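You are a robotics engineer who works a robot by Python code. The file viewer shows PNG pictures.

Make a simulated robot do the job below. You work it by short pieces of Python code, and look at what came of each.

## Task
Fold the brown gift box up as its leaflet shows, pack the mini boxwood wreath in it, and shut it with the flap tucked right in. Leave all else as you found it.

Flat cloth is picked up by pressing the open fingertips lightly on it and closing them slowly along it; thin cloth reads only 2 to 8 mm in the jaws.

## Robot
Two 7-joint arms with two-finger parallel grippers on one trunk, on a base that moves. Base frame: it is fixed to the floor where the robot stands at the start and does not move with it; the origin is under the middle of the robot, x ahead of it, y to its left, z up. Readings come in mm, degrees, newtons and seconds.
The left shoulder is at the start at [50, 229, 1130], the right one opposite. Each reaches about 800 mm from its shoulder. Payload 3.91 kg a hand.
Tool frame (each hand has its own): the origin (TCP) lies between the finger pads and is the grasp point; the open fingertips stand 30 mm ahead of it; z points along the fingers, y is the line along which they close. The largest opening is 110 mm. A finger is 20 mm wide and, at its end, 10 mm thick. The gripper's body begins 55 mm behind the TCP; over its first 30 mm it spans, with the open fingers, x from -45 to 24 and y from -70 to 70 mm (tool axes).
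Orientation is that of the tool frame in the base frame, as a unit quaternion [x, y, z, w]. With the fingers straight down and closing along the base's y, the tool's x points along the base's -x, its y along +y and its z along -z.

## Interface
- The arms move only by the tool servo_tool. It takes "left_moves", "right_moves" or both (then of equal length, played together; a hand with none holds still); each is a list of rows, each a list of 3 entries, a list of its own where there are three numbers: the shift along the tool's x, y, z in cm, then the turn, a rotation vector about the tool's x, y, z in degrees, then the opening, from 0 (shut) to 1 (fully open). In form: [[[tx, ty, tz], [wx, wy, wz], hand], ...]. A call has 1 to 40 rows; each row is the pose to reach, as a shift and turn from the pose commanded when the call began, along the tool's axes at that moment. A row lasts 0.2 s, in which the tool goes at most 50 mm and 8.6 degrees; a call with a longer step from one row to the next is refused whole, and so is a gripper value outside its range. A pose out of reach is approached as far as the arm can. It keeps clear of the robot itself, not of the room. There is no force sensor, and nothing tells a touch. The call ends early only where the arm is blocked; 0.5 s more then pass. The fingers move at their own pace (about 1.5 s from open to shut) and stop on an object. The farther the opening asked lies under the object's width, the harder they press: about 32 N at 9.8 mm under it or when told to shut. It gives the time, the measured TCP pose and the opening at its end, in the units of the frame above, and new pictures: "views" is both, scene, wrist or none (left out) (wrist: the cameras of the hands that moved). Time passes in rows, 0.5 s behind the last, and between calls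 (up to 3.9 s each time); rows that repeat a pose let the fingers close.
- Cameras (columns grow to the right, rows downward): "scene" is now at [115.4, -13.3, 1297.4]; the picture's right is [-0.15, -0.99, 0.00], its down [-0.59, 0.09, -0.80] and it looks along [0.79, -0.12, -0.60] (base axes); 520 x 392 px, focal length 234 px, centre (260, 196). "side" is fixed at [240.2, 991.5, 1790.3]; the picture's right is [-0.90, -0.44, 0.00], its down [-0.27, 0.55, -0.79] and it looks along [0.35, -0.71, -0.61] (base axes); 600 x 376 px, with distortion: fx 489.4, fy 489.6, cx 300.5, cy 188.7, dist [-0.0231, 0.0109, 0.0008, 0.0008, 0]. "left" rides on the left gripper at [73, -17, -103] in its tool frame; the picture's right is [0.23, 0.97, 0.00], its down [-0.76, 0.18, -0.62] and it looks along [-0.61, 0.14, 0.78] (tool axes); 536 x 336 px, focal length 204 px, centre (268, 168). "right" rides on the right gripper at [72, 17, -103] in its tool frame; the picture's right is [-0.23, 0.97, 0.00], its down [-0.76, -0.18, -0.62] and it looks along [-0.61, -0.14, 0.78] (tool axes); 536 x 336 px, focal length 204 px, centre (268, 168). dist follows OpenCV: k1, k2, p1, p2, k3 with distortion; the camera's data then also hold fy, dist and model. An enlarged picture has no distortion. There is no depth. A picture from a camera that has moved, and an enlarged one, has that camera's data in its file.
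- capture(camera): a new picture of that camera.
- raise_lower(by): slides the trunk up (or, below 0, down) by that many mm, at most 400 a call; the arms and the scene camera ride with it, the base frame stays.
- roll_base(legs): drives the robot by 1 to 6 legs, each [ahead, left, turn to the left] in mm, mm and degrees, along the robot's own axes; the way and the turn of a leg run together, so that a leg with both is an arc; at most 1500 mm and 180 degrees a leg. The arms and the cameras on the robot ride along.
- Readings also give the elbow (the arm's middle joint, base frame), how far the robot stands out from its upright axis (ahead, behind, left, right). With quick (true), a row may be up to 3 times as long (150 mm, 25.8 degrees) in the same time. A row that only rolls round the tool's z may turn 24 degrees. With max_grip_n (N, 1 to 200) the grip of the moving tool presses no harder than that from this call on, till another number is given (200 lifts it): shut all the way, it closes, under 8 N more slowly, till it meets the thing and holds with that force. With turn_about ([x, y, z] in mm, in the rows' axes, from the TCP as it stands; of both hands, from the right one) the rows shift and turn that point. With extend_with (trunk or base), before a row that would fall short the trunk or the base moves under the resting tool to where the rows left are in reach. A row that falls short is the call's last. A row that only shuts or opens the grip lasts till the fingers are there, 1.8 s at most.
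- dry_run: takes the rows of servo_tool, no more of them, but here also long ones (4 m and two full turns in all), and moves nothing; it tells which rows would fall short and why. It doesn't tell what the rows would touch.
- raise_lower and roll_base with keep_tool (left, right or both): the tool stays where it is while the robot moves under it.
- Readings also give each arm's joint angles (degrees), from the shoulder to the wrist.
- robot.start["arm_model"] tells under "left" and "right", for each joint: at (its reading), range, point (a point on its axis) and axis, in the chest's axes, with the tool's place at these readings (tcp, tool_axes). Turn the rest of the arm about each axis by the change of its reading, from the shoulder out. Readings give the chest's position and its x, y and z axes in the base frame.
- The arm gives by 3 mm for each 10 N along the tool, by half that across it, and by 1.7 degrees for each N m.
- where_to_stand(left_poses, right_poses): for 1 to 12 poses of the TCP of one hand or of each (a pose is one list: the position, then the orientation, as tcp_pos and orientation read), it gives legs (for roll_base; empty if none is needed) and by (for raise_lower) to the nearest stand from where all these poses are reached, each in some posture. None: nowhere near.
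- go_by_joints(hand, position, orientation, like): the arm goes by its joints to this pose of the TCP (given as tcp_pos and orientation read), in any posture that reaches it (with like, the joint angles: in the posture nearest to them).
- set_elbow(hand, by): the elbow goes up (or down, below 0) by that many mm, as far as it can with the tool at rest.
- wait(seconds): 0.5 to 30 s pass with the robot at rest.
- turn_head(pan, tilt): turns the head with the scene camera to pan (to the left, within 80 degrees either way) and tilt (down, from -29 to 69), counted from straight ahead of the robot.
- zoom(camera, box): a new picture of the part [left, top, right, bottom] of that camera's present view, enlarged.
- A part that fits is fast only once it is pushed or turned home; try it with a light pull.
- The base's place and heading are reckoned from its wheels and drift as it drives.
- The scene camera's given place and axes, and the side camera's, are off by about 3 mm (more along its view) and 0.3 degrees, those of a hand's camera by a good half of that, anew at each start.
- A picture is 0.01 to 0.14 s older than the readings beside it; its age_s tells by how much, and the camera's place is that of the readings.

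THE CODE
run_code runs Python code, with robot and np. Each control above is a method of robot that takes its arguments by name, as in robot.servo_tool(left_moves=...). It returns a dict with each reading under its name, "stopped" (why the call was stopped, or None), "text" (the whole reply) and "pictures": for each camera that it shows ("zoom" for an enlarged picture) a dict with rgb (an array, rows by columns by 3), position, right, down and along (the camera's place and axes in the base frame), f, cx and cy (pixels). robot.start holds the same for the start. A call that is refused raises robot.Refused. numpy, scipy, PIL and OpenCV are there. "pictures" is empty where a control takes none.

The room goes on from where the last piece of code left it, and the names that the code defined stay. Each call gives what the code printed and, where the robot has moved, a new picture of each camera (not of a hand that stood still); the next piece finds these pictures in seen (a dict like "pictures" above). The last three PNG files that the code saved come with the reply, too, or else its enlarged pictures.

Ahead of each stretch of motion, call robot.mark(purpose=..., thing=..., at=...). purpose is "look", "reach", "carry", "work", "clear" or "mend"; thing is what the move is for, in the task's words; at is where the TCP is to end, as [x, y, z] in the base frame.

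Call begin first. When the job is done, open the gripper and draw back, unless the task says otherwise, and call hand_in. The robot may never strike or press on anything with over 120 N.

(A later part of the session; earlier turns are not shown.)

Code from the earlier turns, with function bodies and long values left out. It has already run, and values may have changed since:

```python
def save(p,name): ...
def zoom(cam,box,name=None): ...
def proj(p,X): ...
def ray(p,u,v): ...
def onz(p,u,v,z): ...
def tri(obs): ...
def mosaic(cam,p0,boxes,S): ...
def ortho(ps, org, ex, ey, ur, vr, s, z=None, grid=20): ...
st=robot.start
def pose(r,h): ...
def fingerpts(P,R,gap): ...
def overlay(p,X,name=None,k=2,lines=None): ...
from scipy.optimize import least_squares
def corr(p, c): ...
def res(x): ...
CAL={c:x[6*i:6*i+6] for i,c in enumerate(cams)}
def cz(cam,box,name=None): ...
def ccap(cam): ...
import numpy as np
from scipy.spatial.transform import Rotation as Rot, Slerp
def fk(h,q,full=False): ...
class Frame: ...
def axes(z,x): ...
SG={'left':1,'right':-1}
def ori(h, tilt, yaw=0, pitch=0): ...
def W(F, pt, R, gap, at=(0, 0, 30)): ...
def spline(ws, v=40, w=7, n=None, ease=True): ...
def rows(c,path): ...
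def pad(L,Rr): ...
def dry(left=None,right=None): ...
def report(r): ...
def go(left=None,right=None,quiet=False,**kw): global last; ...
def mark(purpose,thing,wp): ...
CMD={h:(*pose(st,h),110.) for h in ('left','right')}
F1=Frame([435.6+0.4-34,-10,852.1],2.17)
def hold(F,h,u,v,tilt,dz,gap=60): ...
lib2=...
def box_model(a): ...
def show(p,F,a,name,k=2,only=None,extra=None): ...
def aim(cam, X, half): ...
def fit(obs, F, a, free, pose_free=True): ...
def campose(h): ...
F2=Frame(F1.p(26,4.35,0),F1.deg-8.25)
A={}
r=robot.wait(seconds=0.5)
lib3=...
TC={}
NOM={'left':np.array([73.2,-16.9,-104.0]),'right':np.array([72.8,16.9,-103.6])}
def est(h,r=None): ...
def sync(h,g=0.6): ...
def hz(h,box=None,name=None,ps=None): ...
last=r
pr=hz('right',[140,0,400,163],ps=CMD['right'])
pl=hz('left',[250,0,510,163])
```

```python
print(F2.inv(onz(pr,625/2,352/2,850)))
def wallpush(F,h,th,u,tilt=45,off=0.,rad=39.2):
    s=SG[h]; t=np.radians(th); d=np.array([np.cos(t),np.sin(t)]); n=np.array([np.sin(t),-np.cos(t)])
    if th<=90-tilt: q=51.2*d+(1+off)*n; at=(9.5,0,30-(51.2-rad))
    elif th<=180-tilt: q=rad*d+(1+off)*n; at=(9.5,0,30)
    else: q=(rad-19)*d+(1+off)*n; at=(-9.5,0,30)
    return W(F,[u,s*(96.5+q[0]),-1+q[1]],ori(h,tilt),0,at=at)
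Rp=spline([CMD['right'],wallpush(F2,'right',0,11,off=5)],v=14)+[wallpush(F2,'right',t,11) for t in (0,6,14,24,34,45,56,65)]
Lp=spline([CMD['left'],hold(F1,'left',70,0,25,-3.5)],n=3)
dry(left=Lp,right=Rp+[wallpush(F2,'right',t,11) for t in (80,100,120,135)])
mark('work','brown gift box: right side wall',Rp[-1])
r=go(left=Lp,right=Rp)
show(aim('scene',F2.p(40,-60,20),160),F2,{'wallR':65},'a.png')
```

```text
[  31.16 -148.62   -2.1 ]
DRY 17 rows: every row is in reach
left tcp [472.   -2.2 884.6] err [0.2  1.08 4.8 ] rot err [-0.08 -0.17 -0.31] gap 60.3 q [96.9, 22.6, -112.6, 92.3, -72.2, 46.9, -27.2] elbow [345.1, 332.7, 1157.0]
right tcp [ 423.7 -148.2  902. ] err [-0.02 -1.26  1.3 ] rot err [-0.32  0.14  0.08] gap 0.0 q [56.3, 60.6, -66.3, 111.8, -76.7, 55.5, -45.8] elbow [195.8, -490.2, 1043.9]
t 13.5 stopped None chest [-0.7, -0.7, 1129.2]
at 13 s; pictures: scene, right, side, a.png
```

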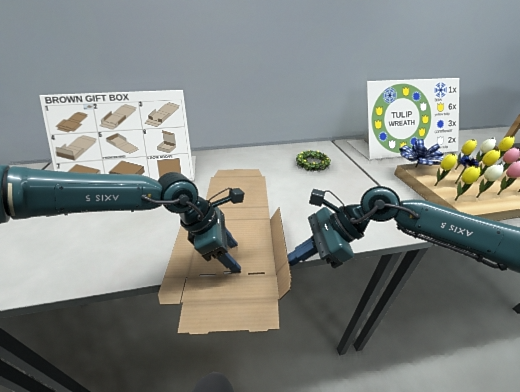

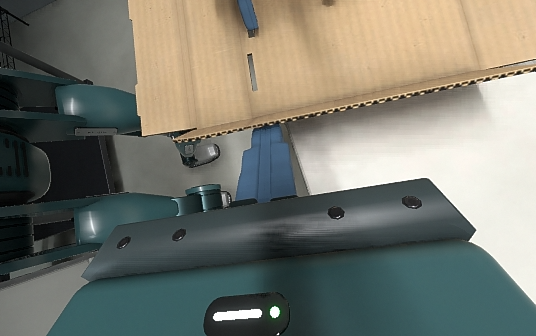

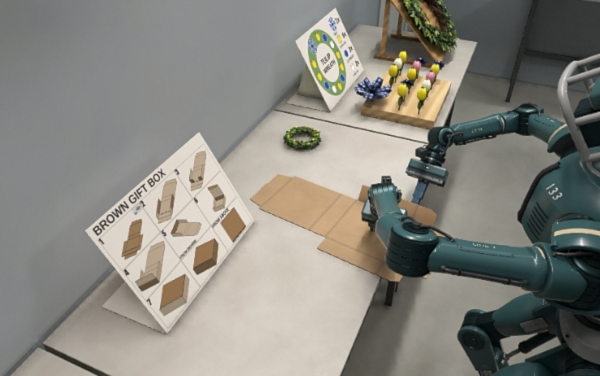

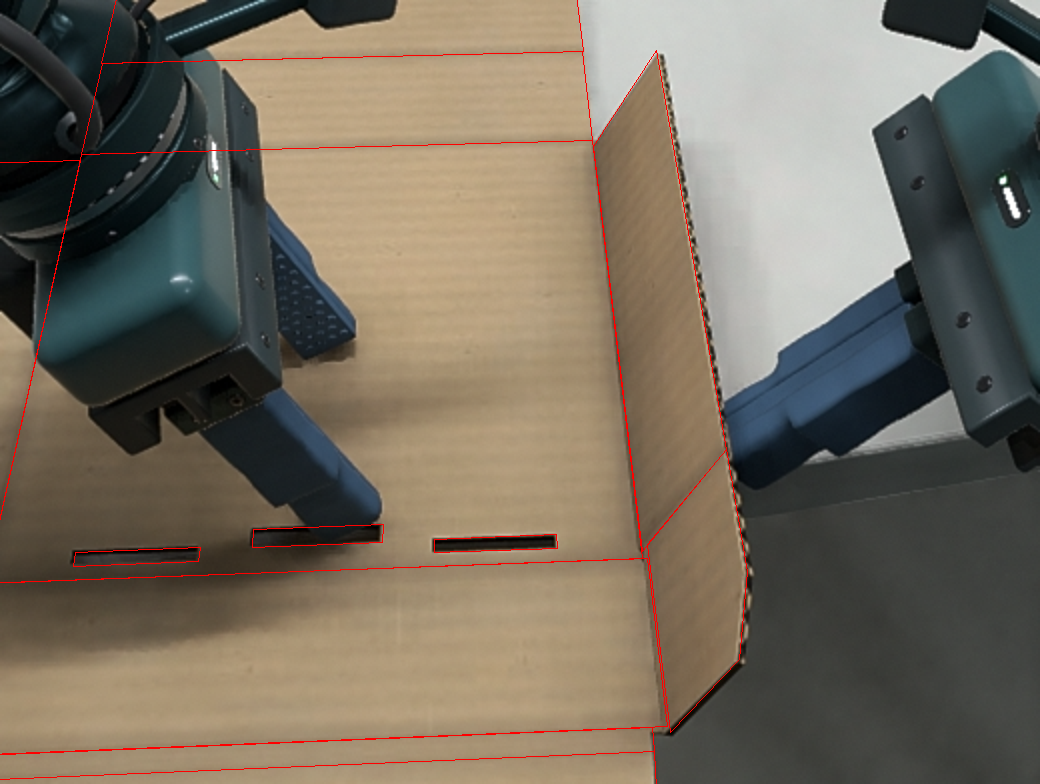

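```python
Rp=[wallpush(F2,'right',t,11) for t in (74,86,98,109,116,118,118)]
mark('work','brown gift box: right side wall',Rp[-1])
r=go(right=Rp)
show(aim('scene',F2.p(40,-60,20),160),F2,{'wallR':118},'a.png')
Rp=[wallpush(F2,'right',t,11) for t in (110,95,80,68,62)]
mark('clear','brown gift box: right side wall',Rp[-1])
r=go(right=Rp)
p1=aim('scene',F2.p(40,-60,20),160); show(p1,F2,{'wallR':90},'b.png')
```

```text
left tcp [472.   -2.2 884.5] err [0.2  1.08 4.7 ] rot err [-0.08 -0.17 -0.31] gap 60.3 q [96.9, 22.6, -112.6, 92.2, -72.2, 46.9, -27.2] elbow [345.1, 332.7, 1157.0]
right tcp [ 428.2 -112.2  902.4] err [ 0.77 -0.06  1.72] rot err [-0.04 -0.02  0.19] gap 0.0 q [57.8, 54.9, -67.7, 111.5, -81.6, 54.8, -39.6] elbow [218.3, -471.4, 1031.6]
t 14.9 stopped None chest [-0.9, -0.6, 1129.2]
left tcp [472.   -2.2 884.6] err [0.2  1.08 4.8 ] rot err [-0.08 -0.17 -0.31] gap 60.3 q [96.9, 22.6, -112.6, 92.2, -72.2, 46.9, -27.2] elbow [345.1, 332.7, 1157.0]
right tcp [ 424.4 -147.2  901.3] err [0.87 1.54 1.56] rot err [-0.03  0.2   0.11] gap 0.0 q [55.6, 60.4, -65.7, 111.5, -76.6, 55.5, -46.2] elbow [192.7, -491.3, 1042.1]
t 16.2 stopped None chest [-0.8, -0.4, 1129.2]
at 16 s; pictures: scene, side, a.png, b.png
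```

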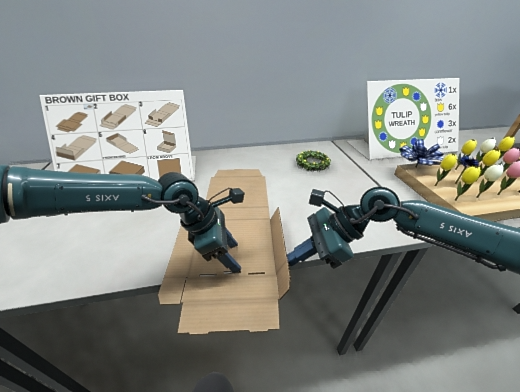

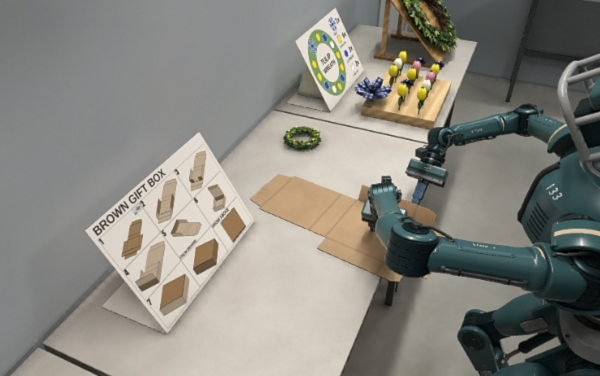

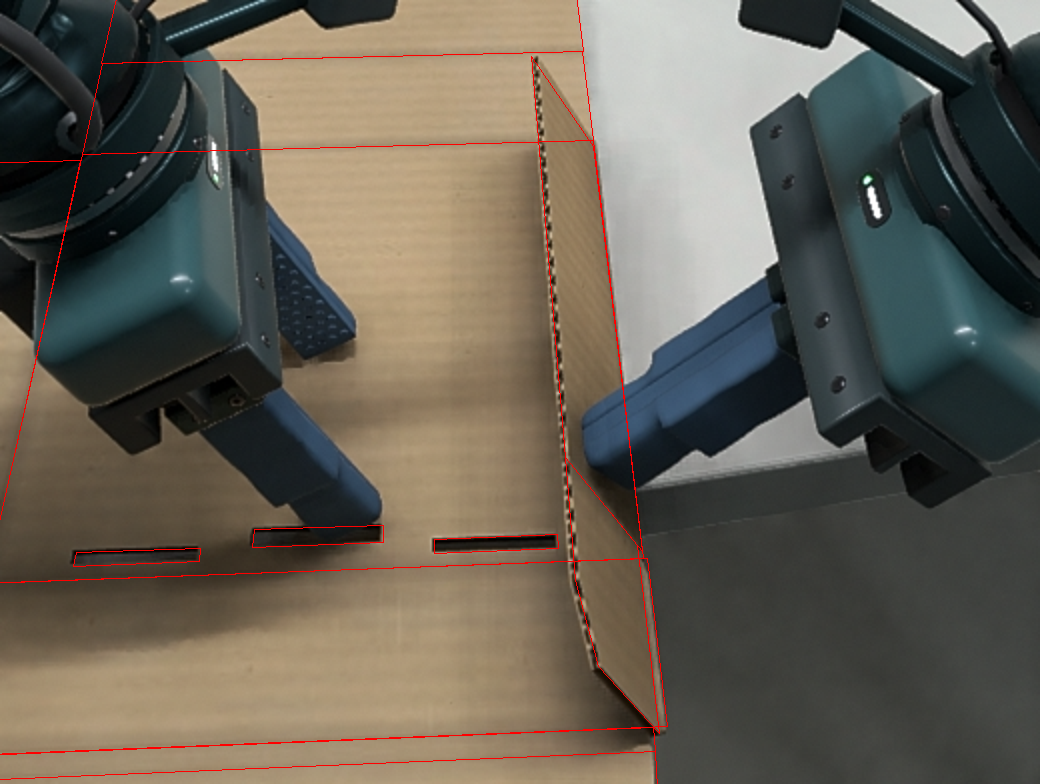

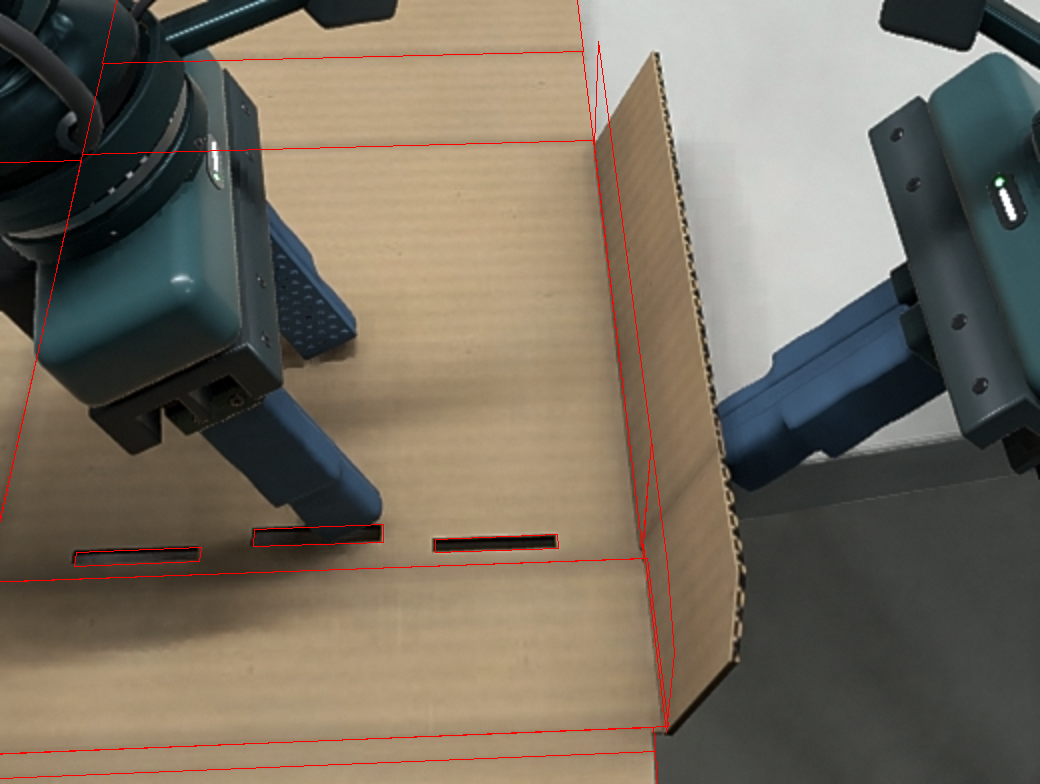

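```python
sync('right',0.6)
fit([(p1,'wallR',2,656/2,52/2),(p1,'earR',3,741/2,572/2),(p1,'earR',2,737/2,660/2)],F2,{'wallR':65},['wallR'],pose_free=False)
hz('right',[220,90,320,160],'a.png'); aim('scene',F2.p(10,-115,30),45); save(aim('scene',F2.p(10,-115,30),50),'b.png'); save(aim('side',F2.p(10,-115,30),120),'c.png')
```

```text
sync right [0.33 1.32 1.29] [-0.03  0.2   0.11]
fit O [427.82  -4.67 852.1 ] deg -6.08 {'wallR': np.float64(66.2)} res mm [0.97 1.17 0.45]
at 16 s; pictures: a.png, b.png, c.png
```

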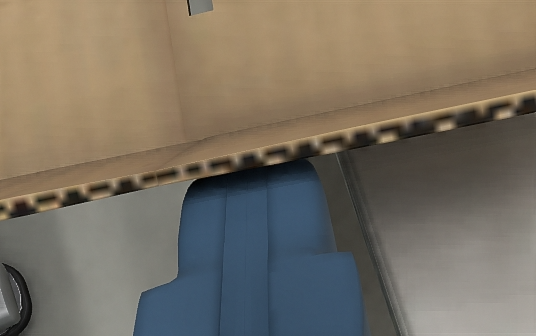

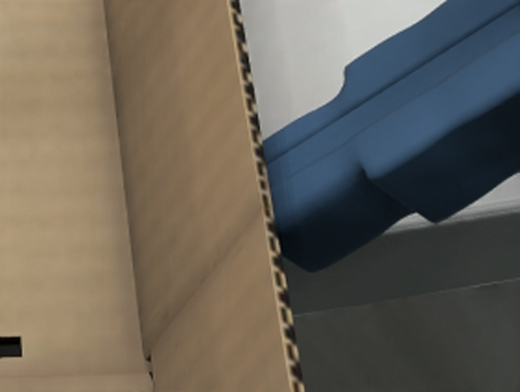

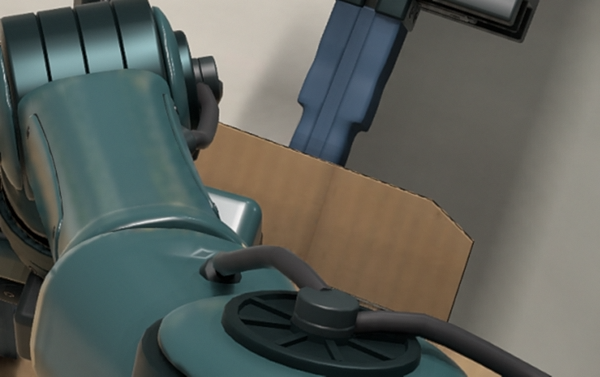

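```python
Rp=[wallpush(F2,'right',t,11,off=o) for t,o in ((55,0),(45,1),(36,2),(30,3))]
mark('clear','brown gift box: right side wall',Rp[-1])
r=go(right=Rp)
p1=aim('scene',F2.p(40,-60,20),160); show(p1,F2,{'wallR':55},'b.png')
```

```text
left tcp [472.   -2.2 884.6] err [0.2  1.08 4.8 ] rot err [-0.08 -0.17 -0.31] gap 60.3 q [96.9, 22.6, -112.6, 92.2, -72.2, 46.9, -27.2] elbow [345.1, 332.7, 1157.0]
right tcp [ 422.7 -168.4  879.3] err [ 1.13 -1.19  0.05] rot err [-0.03  0.2   0.11] gap 0.0 q [52.3, 62.7, -65.5, 109.8, -74.7, 54.3, -52.1] elbow [179.9, -496.8, 1039.1]
t 17.5 stopped None chest [-0.8, -0.4, 1129.2]
at 17 s; pictures: scene, right, side, b.png
```

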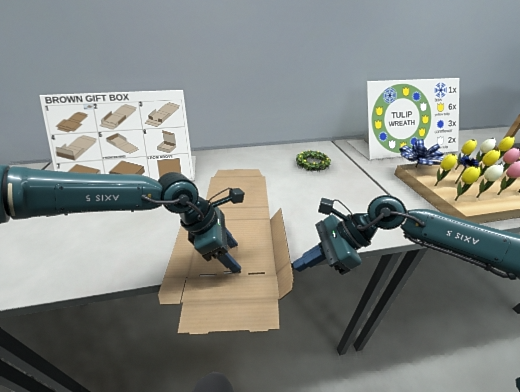

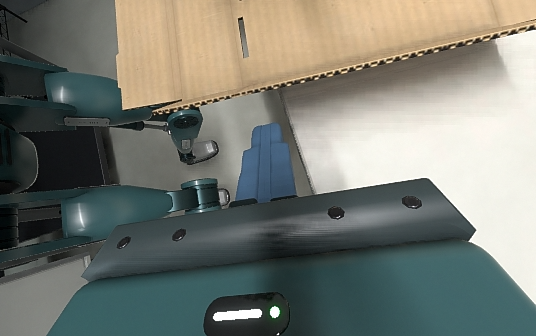

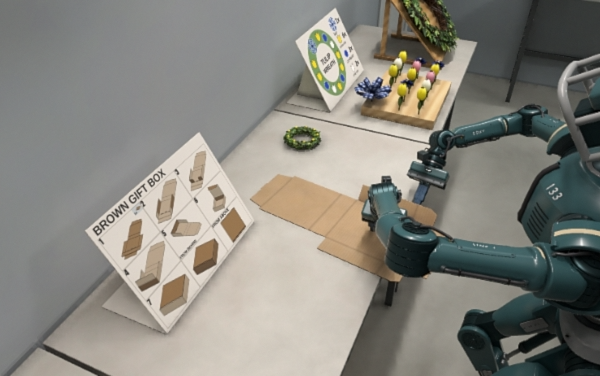

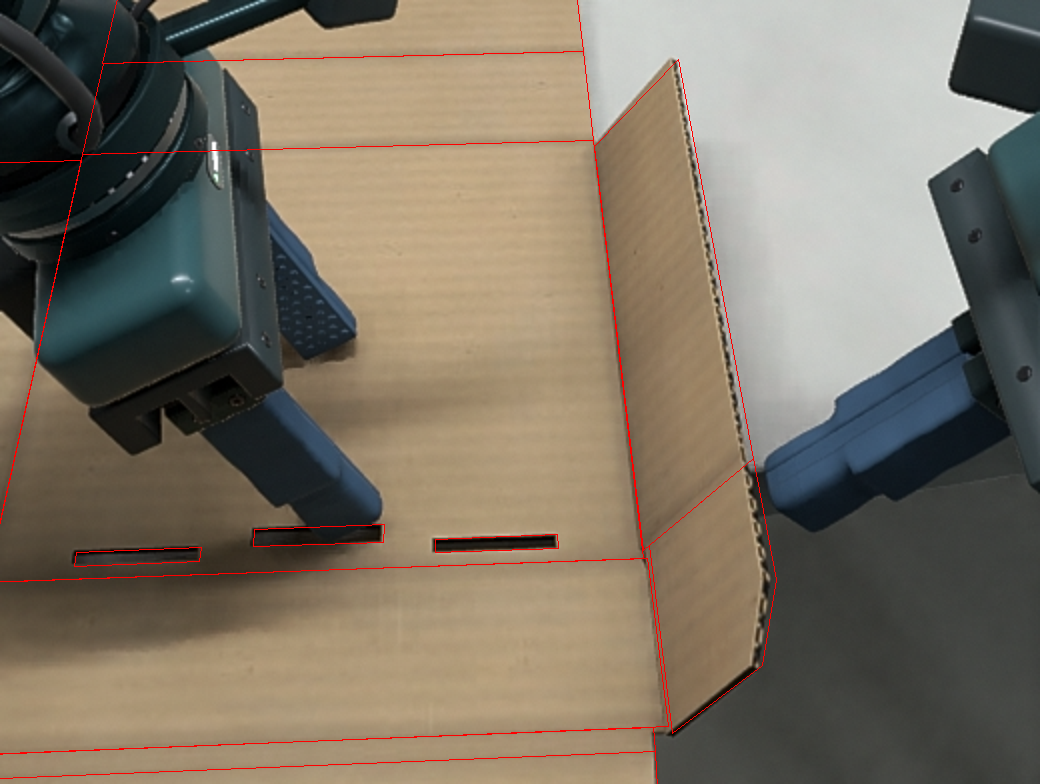

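```python
def wp2(F,h,th,u,rad=44,off=0): return wallpush(F,h,th,u,tilt=float(np.clip(180-th,39,45)),rad=rad,off=off)
Rp=[wallpush(F2,'right',42,12,rad=44,off=2)]+[wp2(F2,'right',t,12) for t in (58,76,94,112,128,140,147,150,150)]
dry(right=Rp)
mark('work','brown gift box: right side wall',Rp[-1])
r=go(right=Rp)
p0=aim('scene',F2.p(40,-60,20),160); show(p0,F2,{'wallR':150},'a.png')
Rp=[wp2(F2,'right',t,12) for t in (142,125,105,86,74,70)]
mark('clear','brown gift box: right side wall',Rp[-1])
r=go(right=Rp)
p1=aim('scene',F2.p(40,-60,20),160); show(p1,F2,{'wallR':90},'b.png')
```

```text
DRY 10 rows: every row is in reach
left tcp [471.9  -2.1 884.6] err [0.1  1.18 4.8 ] rot err [-0.   -0.12 -0.48] gap 60.3 q [96.9, 22.6, -112.6, 92.2, -72.3, 46.9, -27.2] elbow [345.1, 332.7, 1157.0]
right tcp [430.6 -94.4 897.7] err [ 0.05 -2.1   3.94] rot err [ 0.12 -0.2   0.08] gap 0.0 q [61.9, 50.3, -71.3, 111.0, -88.4, 58.5, -31.8] elbow [240.0, -456.4, 1035.6]
t 19.5 stopped None chest [-0.9, -0.5, 1129.3]
left tcp [471.9  -2.  884.6] err [0.1  1.28 4.8 ] rot err [-0.06 -0.19 -0.39] gap 60.3 q [96.9, 22.6, -112.6, 92.2, -72.3, 46.9, -27.2] elbow [345.1, 332.7, 1157.0]
right tcp [ 424.8 -146.   907. ] err [-0.08 -0.43  0.4 ] rot err [ 0.02 -0.24  0.1 ] gap 0.0 q [56.4, 60.4, -65.9, 111.9, -76.6, 55.4, -45.7] elbow [194.6, -487.5, 1042.4]
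t 21.4 stopped None chest [-0.4, 0.0, 1129.2]
at 21 s; pictures: scene, right, side, a.png, b.png
```

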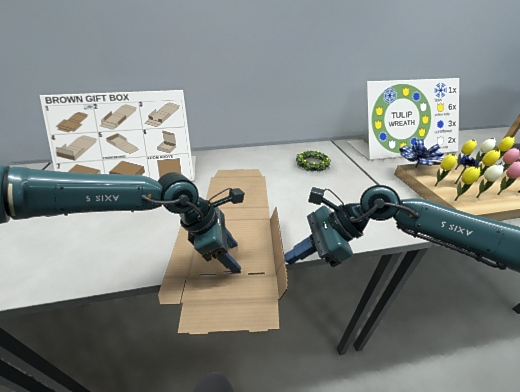

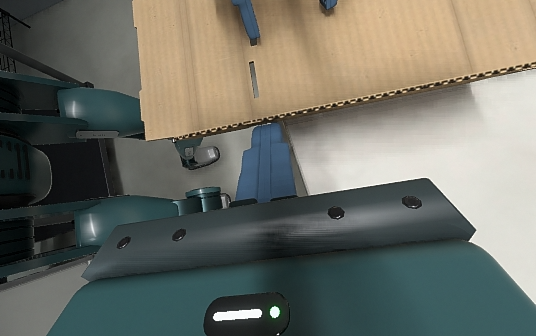

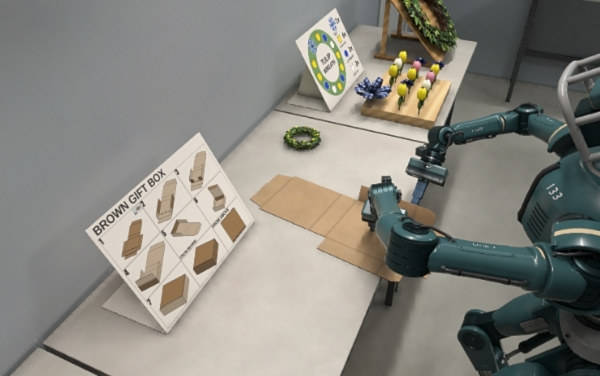

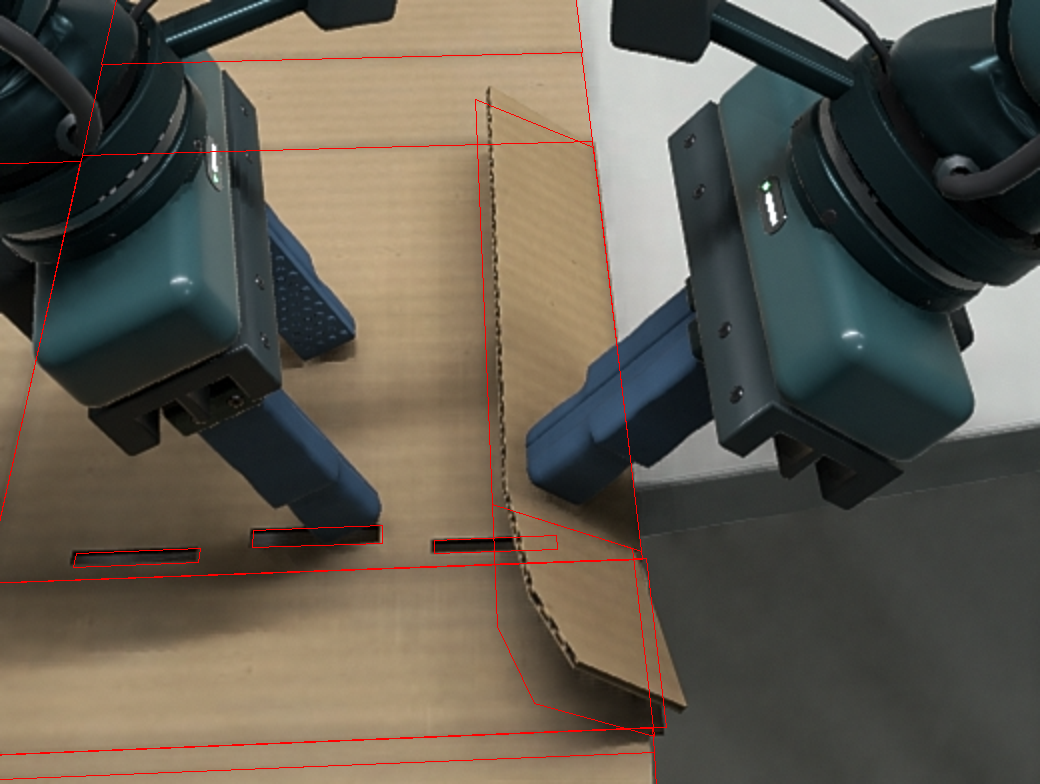

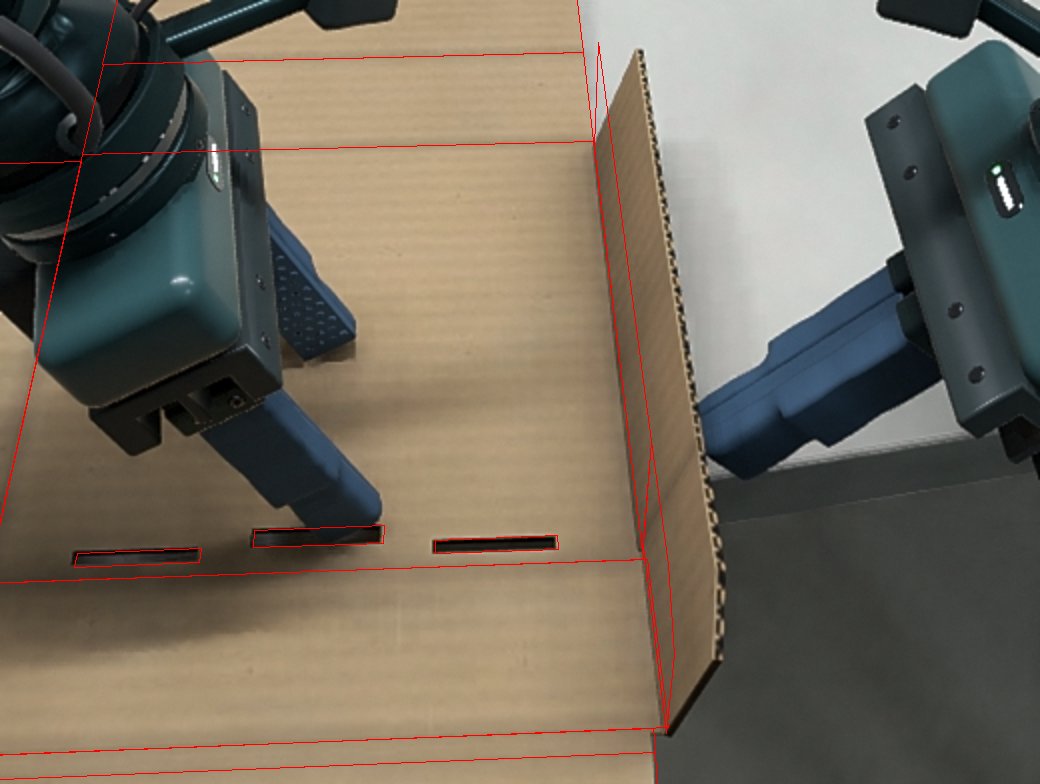

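```python
fit([(p0,'wallR',2,489/2,87/2),(p0,'wallR',1,514/2,512/2),(p0,'earR',3,533/2,595/2),(p0,'earR',2,576/2,664/2),(p0,'earR',1,685/2,708/2)],F2,{'wallR':140,'earR':-10},['wallR','earR'],pose_free=False)
fit([(p1,'wallR',2,640/2,49/2),(p1,'earR',3,722/2,570/2),(p1,'earR',2,720/2,659/2)],F2,{'wallR':73},['wallR','earR'],pose_free=False)
show(p0,F2,{'wallR':140,'earR':-15},'a.png')
hz('right',[220,90,320,160],'b.png');
```

```text
fit O [427.82  -4.67 852.1 ] deg -6.08 {'wallR': np.float64(141.6), 'earR': np.float64(-12.4)} res mm [0.67 6.56 0.13 0.57 0.48]
fit O [427.82  -4.67 852.1 ] deg -6.08 {'wallR': np.float64(72.9), 'earR': np.float64(0.2)} res mm [0.92 0.9  0.73]
at 21 s; pictures: a.png, b.png
```

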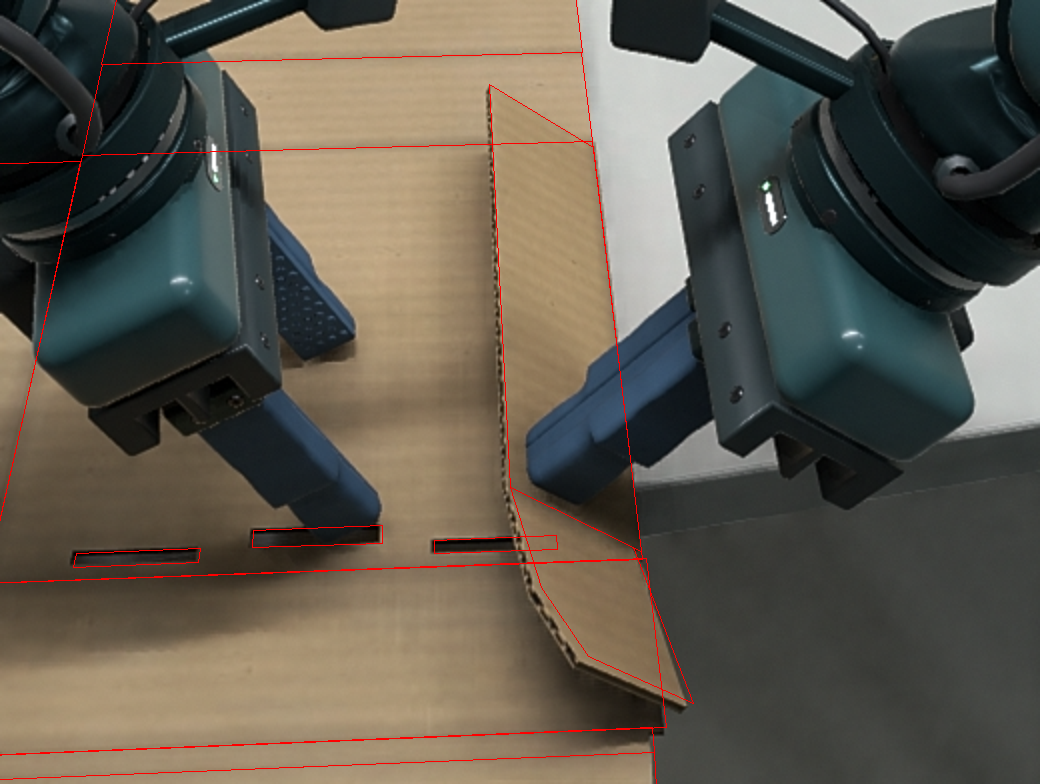

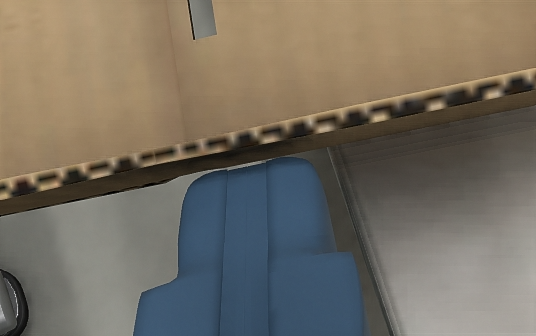

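```python
def wp3(F,h,th,u,off=0):
    return wallpush(F,h,th,u,tilt=float(np.interp(th,[120,140],[45,40])),rad=float(np.interp(th,[115,140,150],[45,52,59])),off=off)
Rp=[wp3(F2,'right',t,uu) for t,uu in ((80,13),(98,15),(116,17),(132,18),(143,18),(151,18),(157,18),(160,18))]
dry(right=Rp)
mark('work','brown gift box: right side wall',Rp[-1])
r=go(right=Rp)
p0=aim('scene',F2.p(40,-60,20),160); show(p0,F2,{'wallR':160,'earR':-25},'a.png')
```

```text
DRY 8 rows: every row is in reach
left tcp [472.1  -0.7 884.4] err [0.3  2.58 4.6 ] rot err [ 0.33 -0.22 -0.21] gap 60.4 q [97.0, 22.6, -112.7, 92.2, -72.3, 47.1, -27.1] elbow [345.1, 332.7, 1157.0]
right tcp [439.1 -81.2 900.8] err [ 0.93 -3.77  5.99] rot err [-0.27 -0.33 -0.08] gap 0.0 q [61.9, 47.7, -70.6, 109.2, -89.2, 58.8, -31.0] elbow [252.6, -443.2, 1029.9]
t 23.5 stopped None chest [-1.2, -0.5, 1129.2]
at 24 s; pictures: scene, right, side, a.png
```

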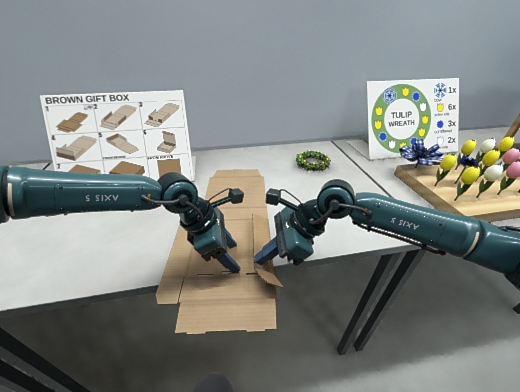

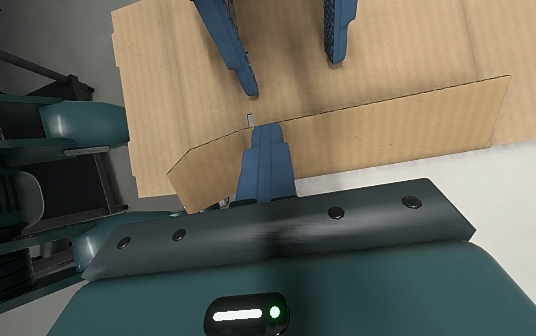

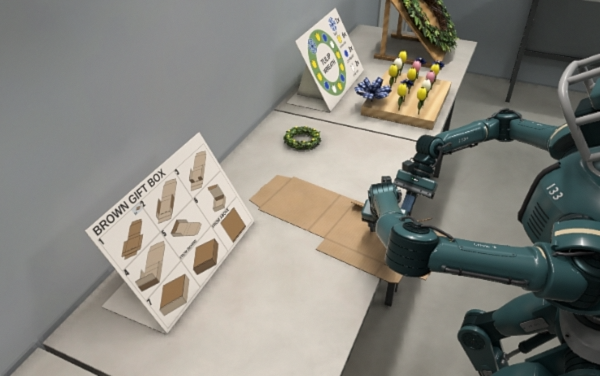

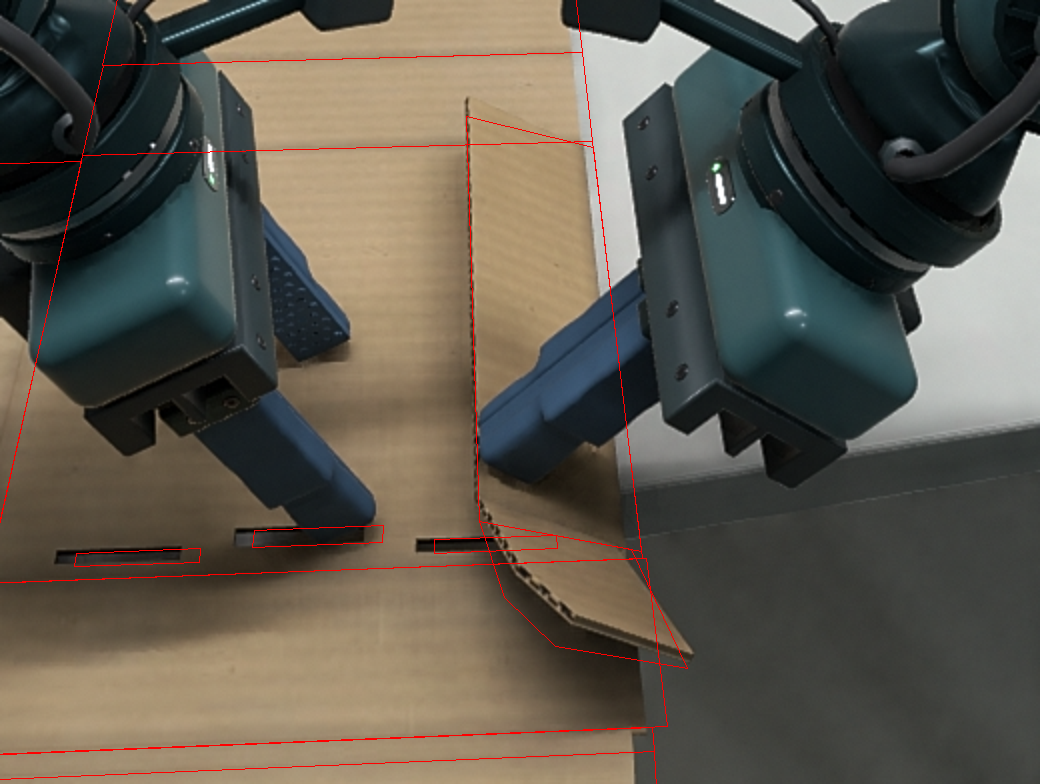

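```python
F3=Frame(F2.p(0,4,0),F2.deg-0.6)
Rp=[wp3(F3,'right',t,18) for t in (142,126,106,88,76)]
mark('clear','brown gift box: right side wall',Rp[-1])
go(right=Rp,quiet=True)
F4=Frame(F3.O+F1.R.apply([-48,0,0]),F3.deg)
endR=hold(F3,'right',95,0,25,-2.5)
Rp=spline([CMD['right'],W(F3,[30,-115,72],ori('right',38),12),W(F3,[65,-65,78],ori('right',30),40),hold(F3,'right',95,-3,25,38),hold(F3,'right',95,0,25,8),endR],v=[22,28,28,18,6])
endL=W(F4,[14,185,25],ori('left',45),0)
Lp=spline([CMD['left'],hold(F1,'left',66,20,27,35,gap=55),W(F4,[40,120,50],ori('left',38),20),endL],v=[20,35,25],n=len(Rp))
dry(left=Lp,right=Rp)
mark('reach','brown gift box',endR)
r=go(left=Lp,right=Rp)
p1=aim('scene',F3.p(40,0,20),190); show(p1,F3,{'wallR':75},'a.png')
```

```text
DRY 12 rows: every row is in reach
left tcp [416.4 201.  898.1] err [-1.77  0.32 -0.21] rot err [ 0.29 -0.05  0.03] gap 0.2 q [85.2, 65.1, -101.8, 103.6, -50.7, 56.4, -77.0] elbow [197.3, 503.0, 1114.5]
right tcp [524.5 -15.1 882.9] err [2.38 0.68 2.1 ] rot err [ 0.35 -0.04  0.03] gap 60.3 q [73.0, 23.4, -78.3, 81.4, -94.1, 69.8, -29.2] elbow [333.3, -331.0, 1050.8]
t 29.2 stopped None chest [0.4, -0.3, 1130.1]
at 29 s; pictures: scene, right, left, side, a.png
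```

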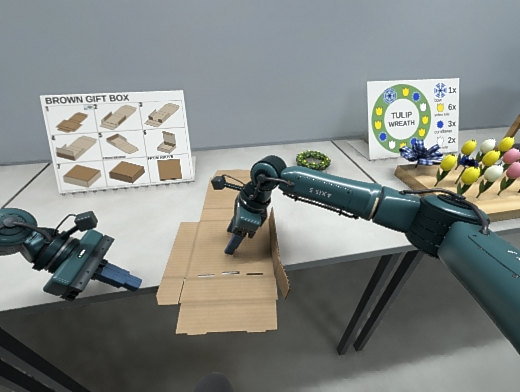

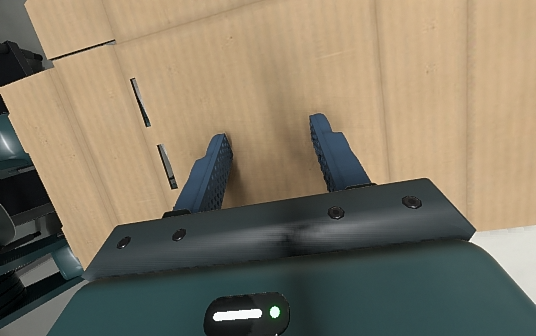

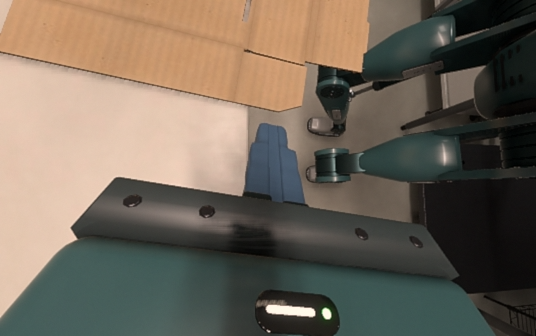

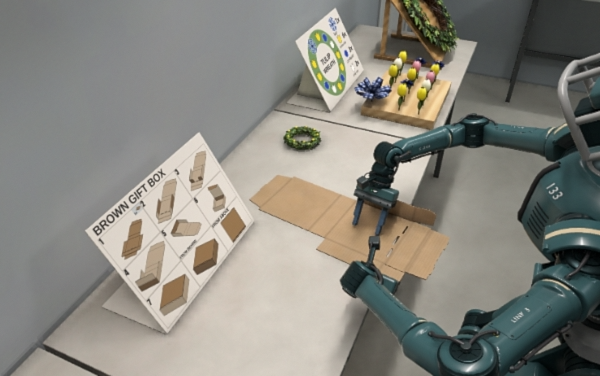

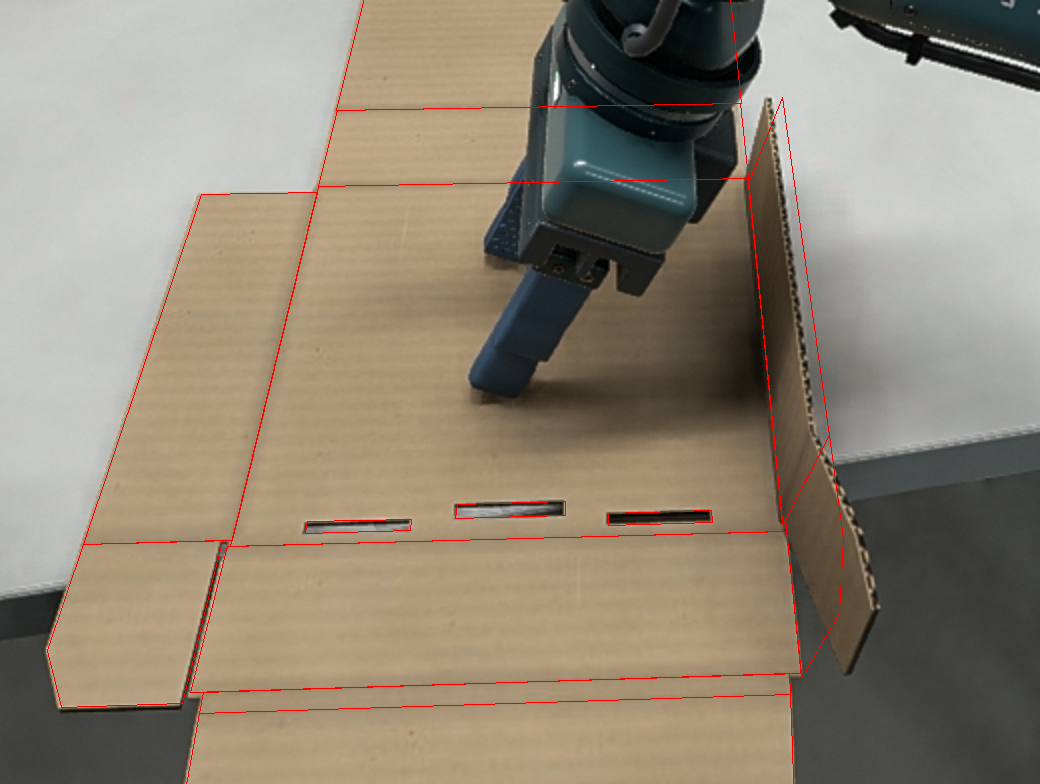

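```python
fit([(p1,'wallR',2,769/2,98/2),(p1,'wallR',1,813/2,432/2),(p1,'earR',3,858/2,540/2),(p1,'earR',2,877/2,608/2),(p1,'earR',1,849/2,673/2)],F3,{'wallR':80,'earR':-10},['wallR','earR'],pose_free=False)
sync('left',0.7)
endR=hold(F4,'right',95,0,25,-3)
Rp=spline([CMD['right'],endR],v=10)
Lp=spline([CMD['left'],W(F4,[14,176,-4],ori('left',45),0)],n=len(Rp))
mark('work','brown gift box',endR)
r=go(left=Lp,right=Rp)
p1=aim('scene',F4.p(40,0,20),190); show(p1,F4,{'wallR':81,'earR':-17},'a.png')
pl=hz('left',[136,0,396,163],ps=CMD['left']); show(pl,F4,{'wallR':81,'earR':-17},'b.png')
```

```text
fit O [428.24  -0.69 852.1 ] deg -6.68 {'wallR': np.float64(81.5), 'earR': np.float64(-16.1)} res mm [0.88 0.47 1.81 0.32 0.33]
sync left [-1.64  0.52 -0.25] [ 0.29 -0.05  0.03]
left tcp [417.2 191.6 869.2] err [ 0.08 -0.14 -0.11] rot err [-0.25 -0.05 -0.05] gap 0.2 q [81.2, 63.1, -102.3, 102.2, -51.1, 52.8, -79.3] elbow [203.1, 497.8, 1102.5]
right tcp [477.  -17.3 883.2] err [2.84 0.3  2.9 ] rot err [ 0.61 -0.26 -0.18] gap 59.7 q [71.6, 28.6, -79.2, 94.7, -97.4, 68.8, -20.5] elbow [316.2, -360.0, 1046.5]
t 30.9 stopped None chest [0.6, -0.3, 1130.1]
at 31 s; pictures: scene, right, left, side, a.png, b.png
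```

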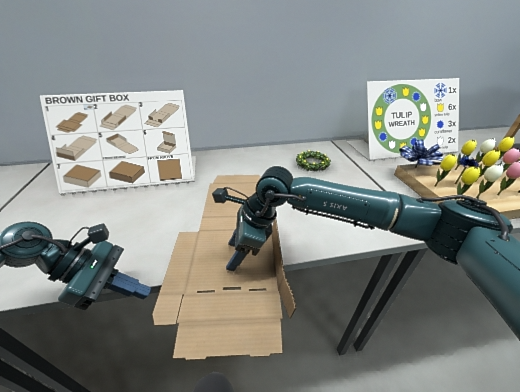

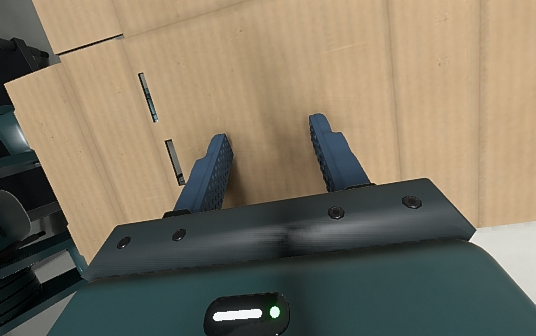

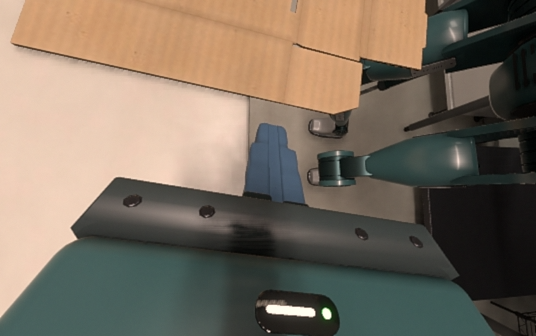

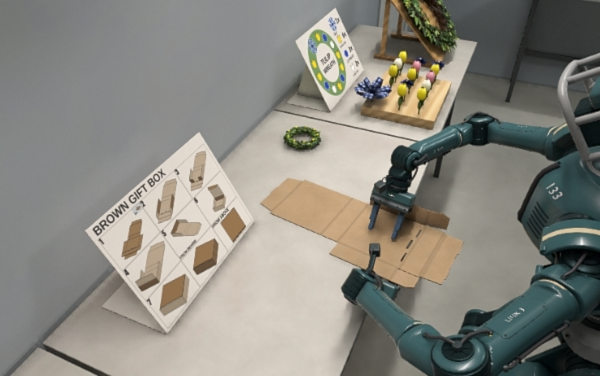

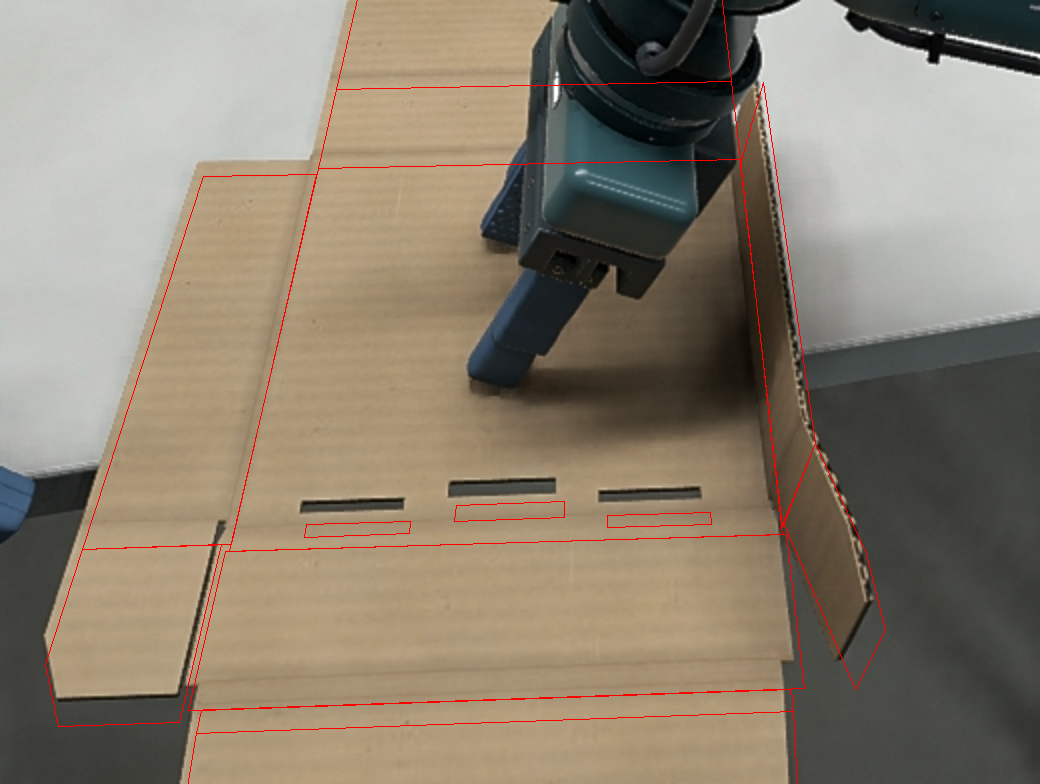

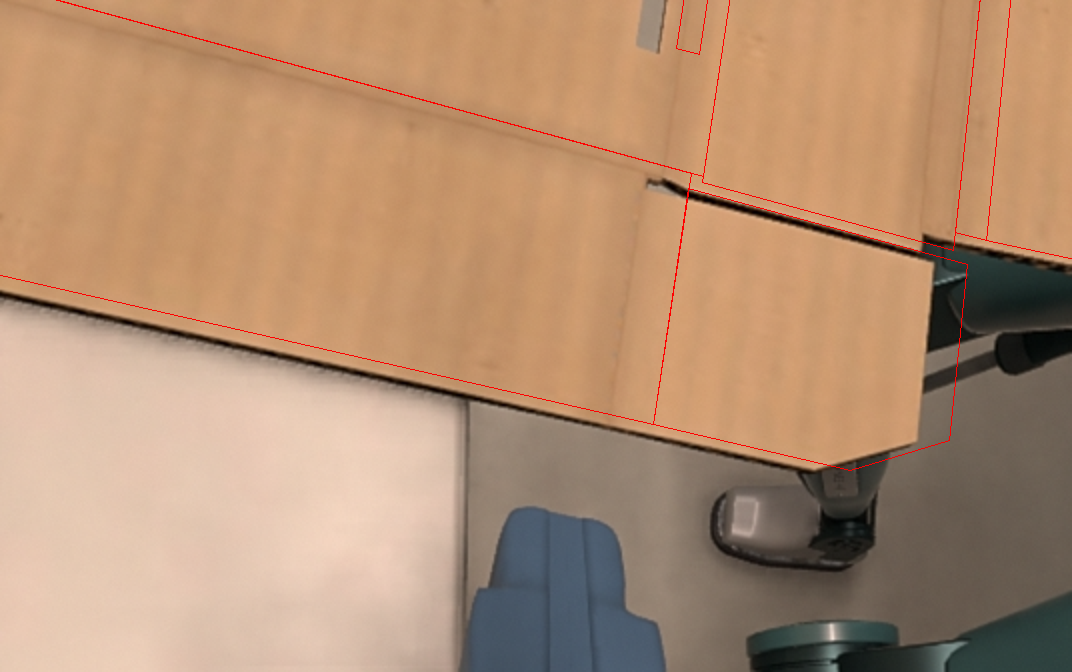

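```python
fit([(p0,'wallR',2,467/2,98/2),(p0,'wallR',1,478/2,503/2),(p0,'earR',3,518/2,572/2),(p0,'earR',2,573/2,618/2),(p0,'earR',1,693/2,657/2),(p0,'slotL',2,56/2,552/2),(p0,'slotR',1,416/2,540/2),(p0,'front',1,646/2,730/2)],F2,{'wallR':148,'earR':-30},['wallR','earR'])
F5,_=fit([(p1,'wallL',2,198/2,163/2),(p1,'earL',3,45/2,636/2),(p1,'earL',2,56/2,699/2),(p1,'earL',1,179/2,694/2),(p1,'slotR',2,700/2,488/2),(p1,'front',1,793/2,659/2),(p1,'slotL',2,302/2,502/2)],F4,{},[])
F5h,_=fit([(pl,'earL',3,815/2,470/2),(pl,'earL',2,917/2,441/2),(pl,'earL',1,934/2,262/2),(pl,'earL',0,646/2,189/2),(pl,'slotL',2,636/2,47/2)],F4,{},[])
print(F5.inv(onz(pl,468/2,403/2,850)), F5.inv(CMD['left'][0]+CMD['left'][1].apply([0,0,30])))
```

```text
fit O [428.42   0.82 852.1 ] deg -6.48 {'wallR': np.float64(148.3), 'earR': np.float64(-30.1)} res mm [0.08 0.48 0.59 0.29 0.23 0.67 0.36 0.05]
fit O [389.8  -0.5 852.1] deg -6.4 {} res mm [0.4  0.81 0.66 0.47 0.04 0.38 0.14]
fit O [389.2   -1.33 852.1 ] deg -5.99 {} res mm [0.27 0.4  0.29 0.66 0.13]
[ 25.27 147.69  -2.1 ] [  5.61 172.87  -4.  ]
at 31 s; pictures: none, as the robot has not moved
```

```python
F5=Frame([389.5,-0.9,852.1],-6.25)
def wp4(F,h,th,u,off=0):
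    return wallpush(F,h,th,u,tilt=float(np.interp(th,[115,155],[45,27])),rad=float(np.interp(th,[45,110],[40,44])),off=off)
Lp=spline([CMD['left'],wp4(F5,'left',0,8,off=5)],v=14)+[wp4(F5,'left',t,uu) for t,uu in ((0,8),(9,9),(22,9),(37,10),(54,11),(72,12),(90,13),(107,14),(122,14),(135,14),(145,14),(152,14),(156,14),(156,14))]
Rp=spline([CMD['right'],hold(F4,'right',95,0,25,-6)],n=3)
dry(left=Lp,right=Rp)
mark('work','brown gift box: left side wall',Lp[-1])
r=go(left=Lp,right=Rp)
p0=aim('scene',F5.p(40,30,20),170); show(p0,F5,{'wallL':148,'earL':-30,'wallR':81,'earR':-16},'a.png')
```

```text
DRY 18 rows: every row is in reach
left tcp [412.1  77.9 895.4] err [0.06 1.57 2.17] rot err [-0.36  0.04  0.08] gap 0.2 q [98.6, 41.3, -113.1, 109.8, -72.1, 48.5, -38.0] elbow [292.0, 420.5, 1158.8]
right tcp [475.5 -18.3 883.6] err [ 1.34 -0.7   6.3 ] rot err [ 0.36 -0.25  0.23] gap 59.7 q [71.6, 28.6, -79.2, 94.4, -97.2, 68.9, -21.1] elbow [316.2, -360.0, 1046.5]
t 34.8 stopped None chest [-1.8, -0.8, 1131.9]
at 35 s; pictures: scene, left, side, a.png
```

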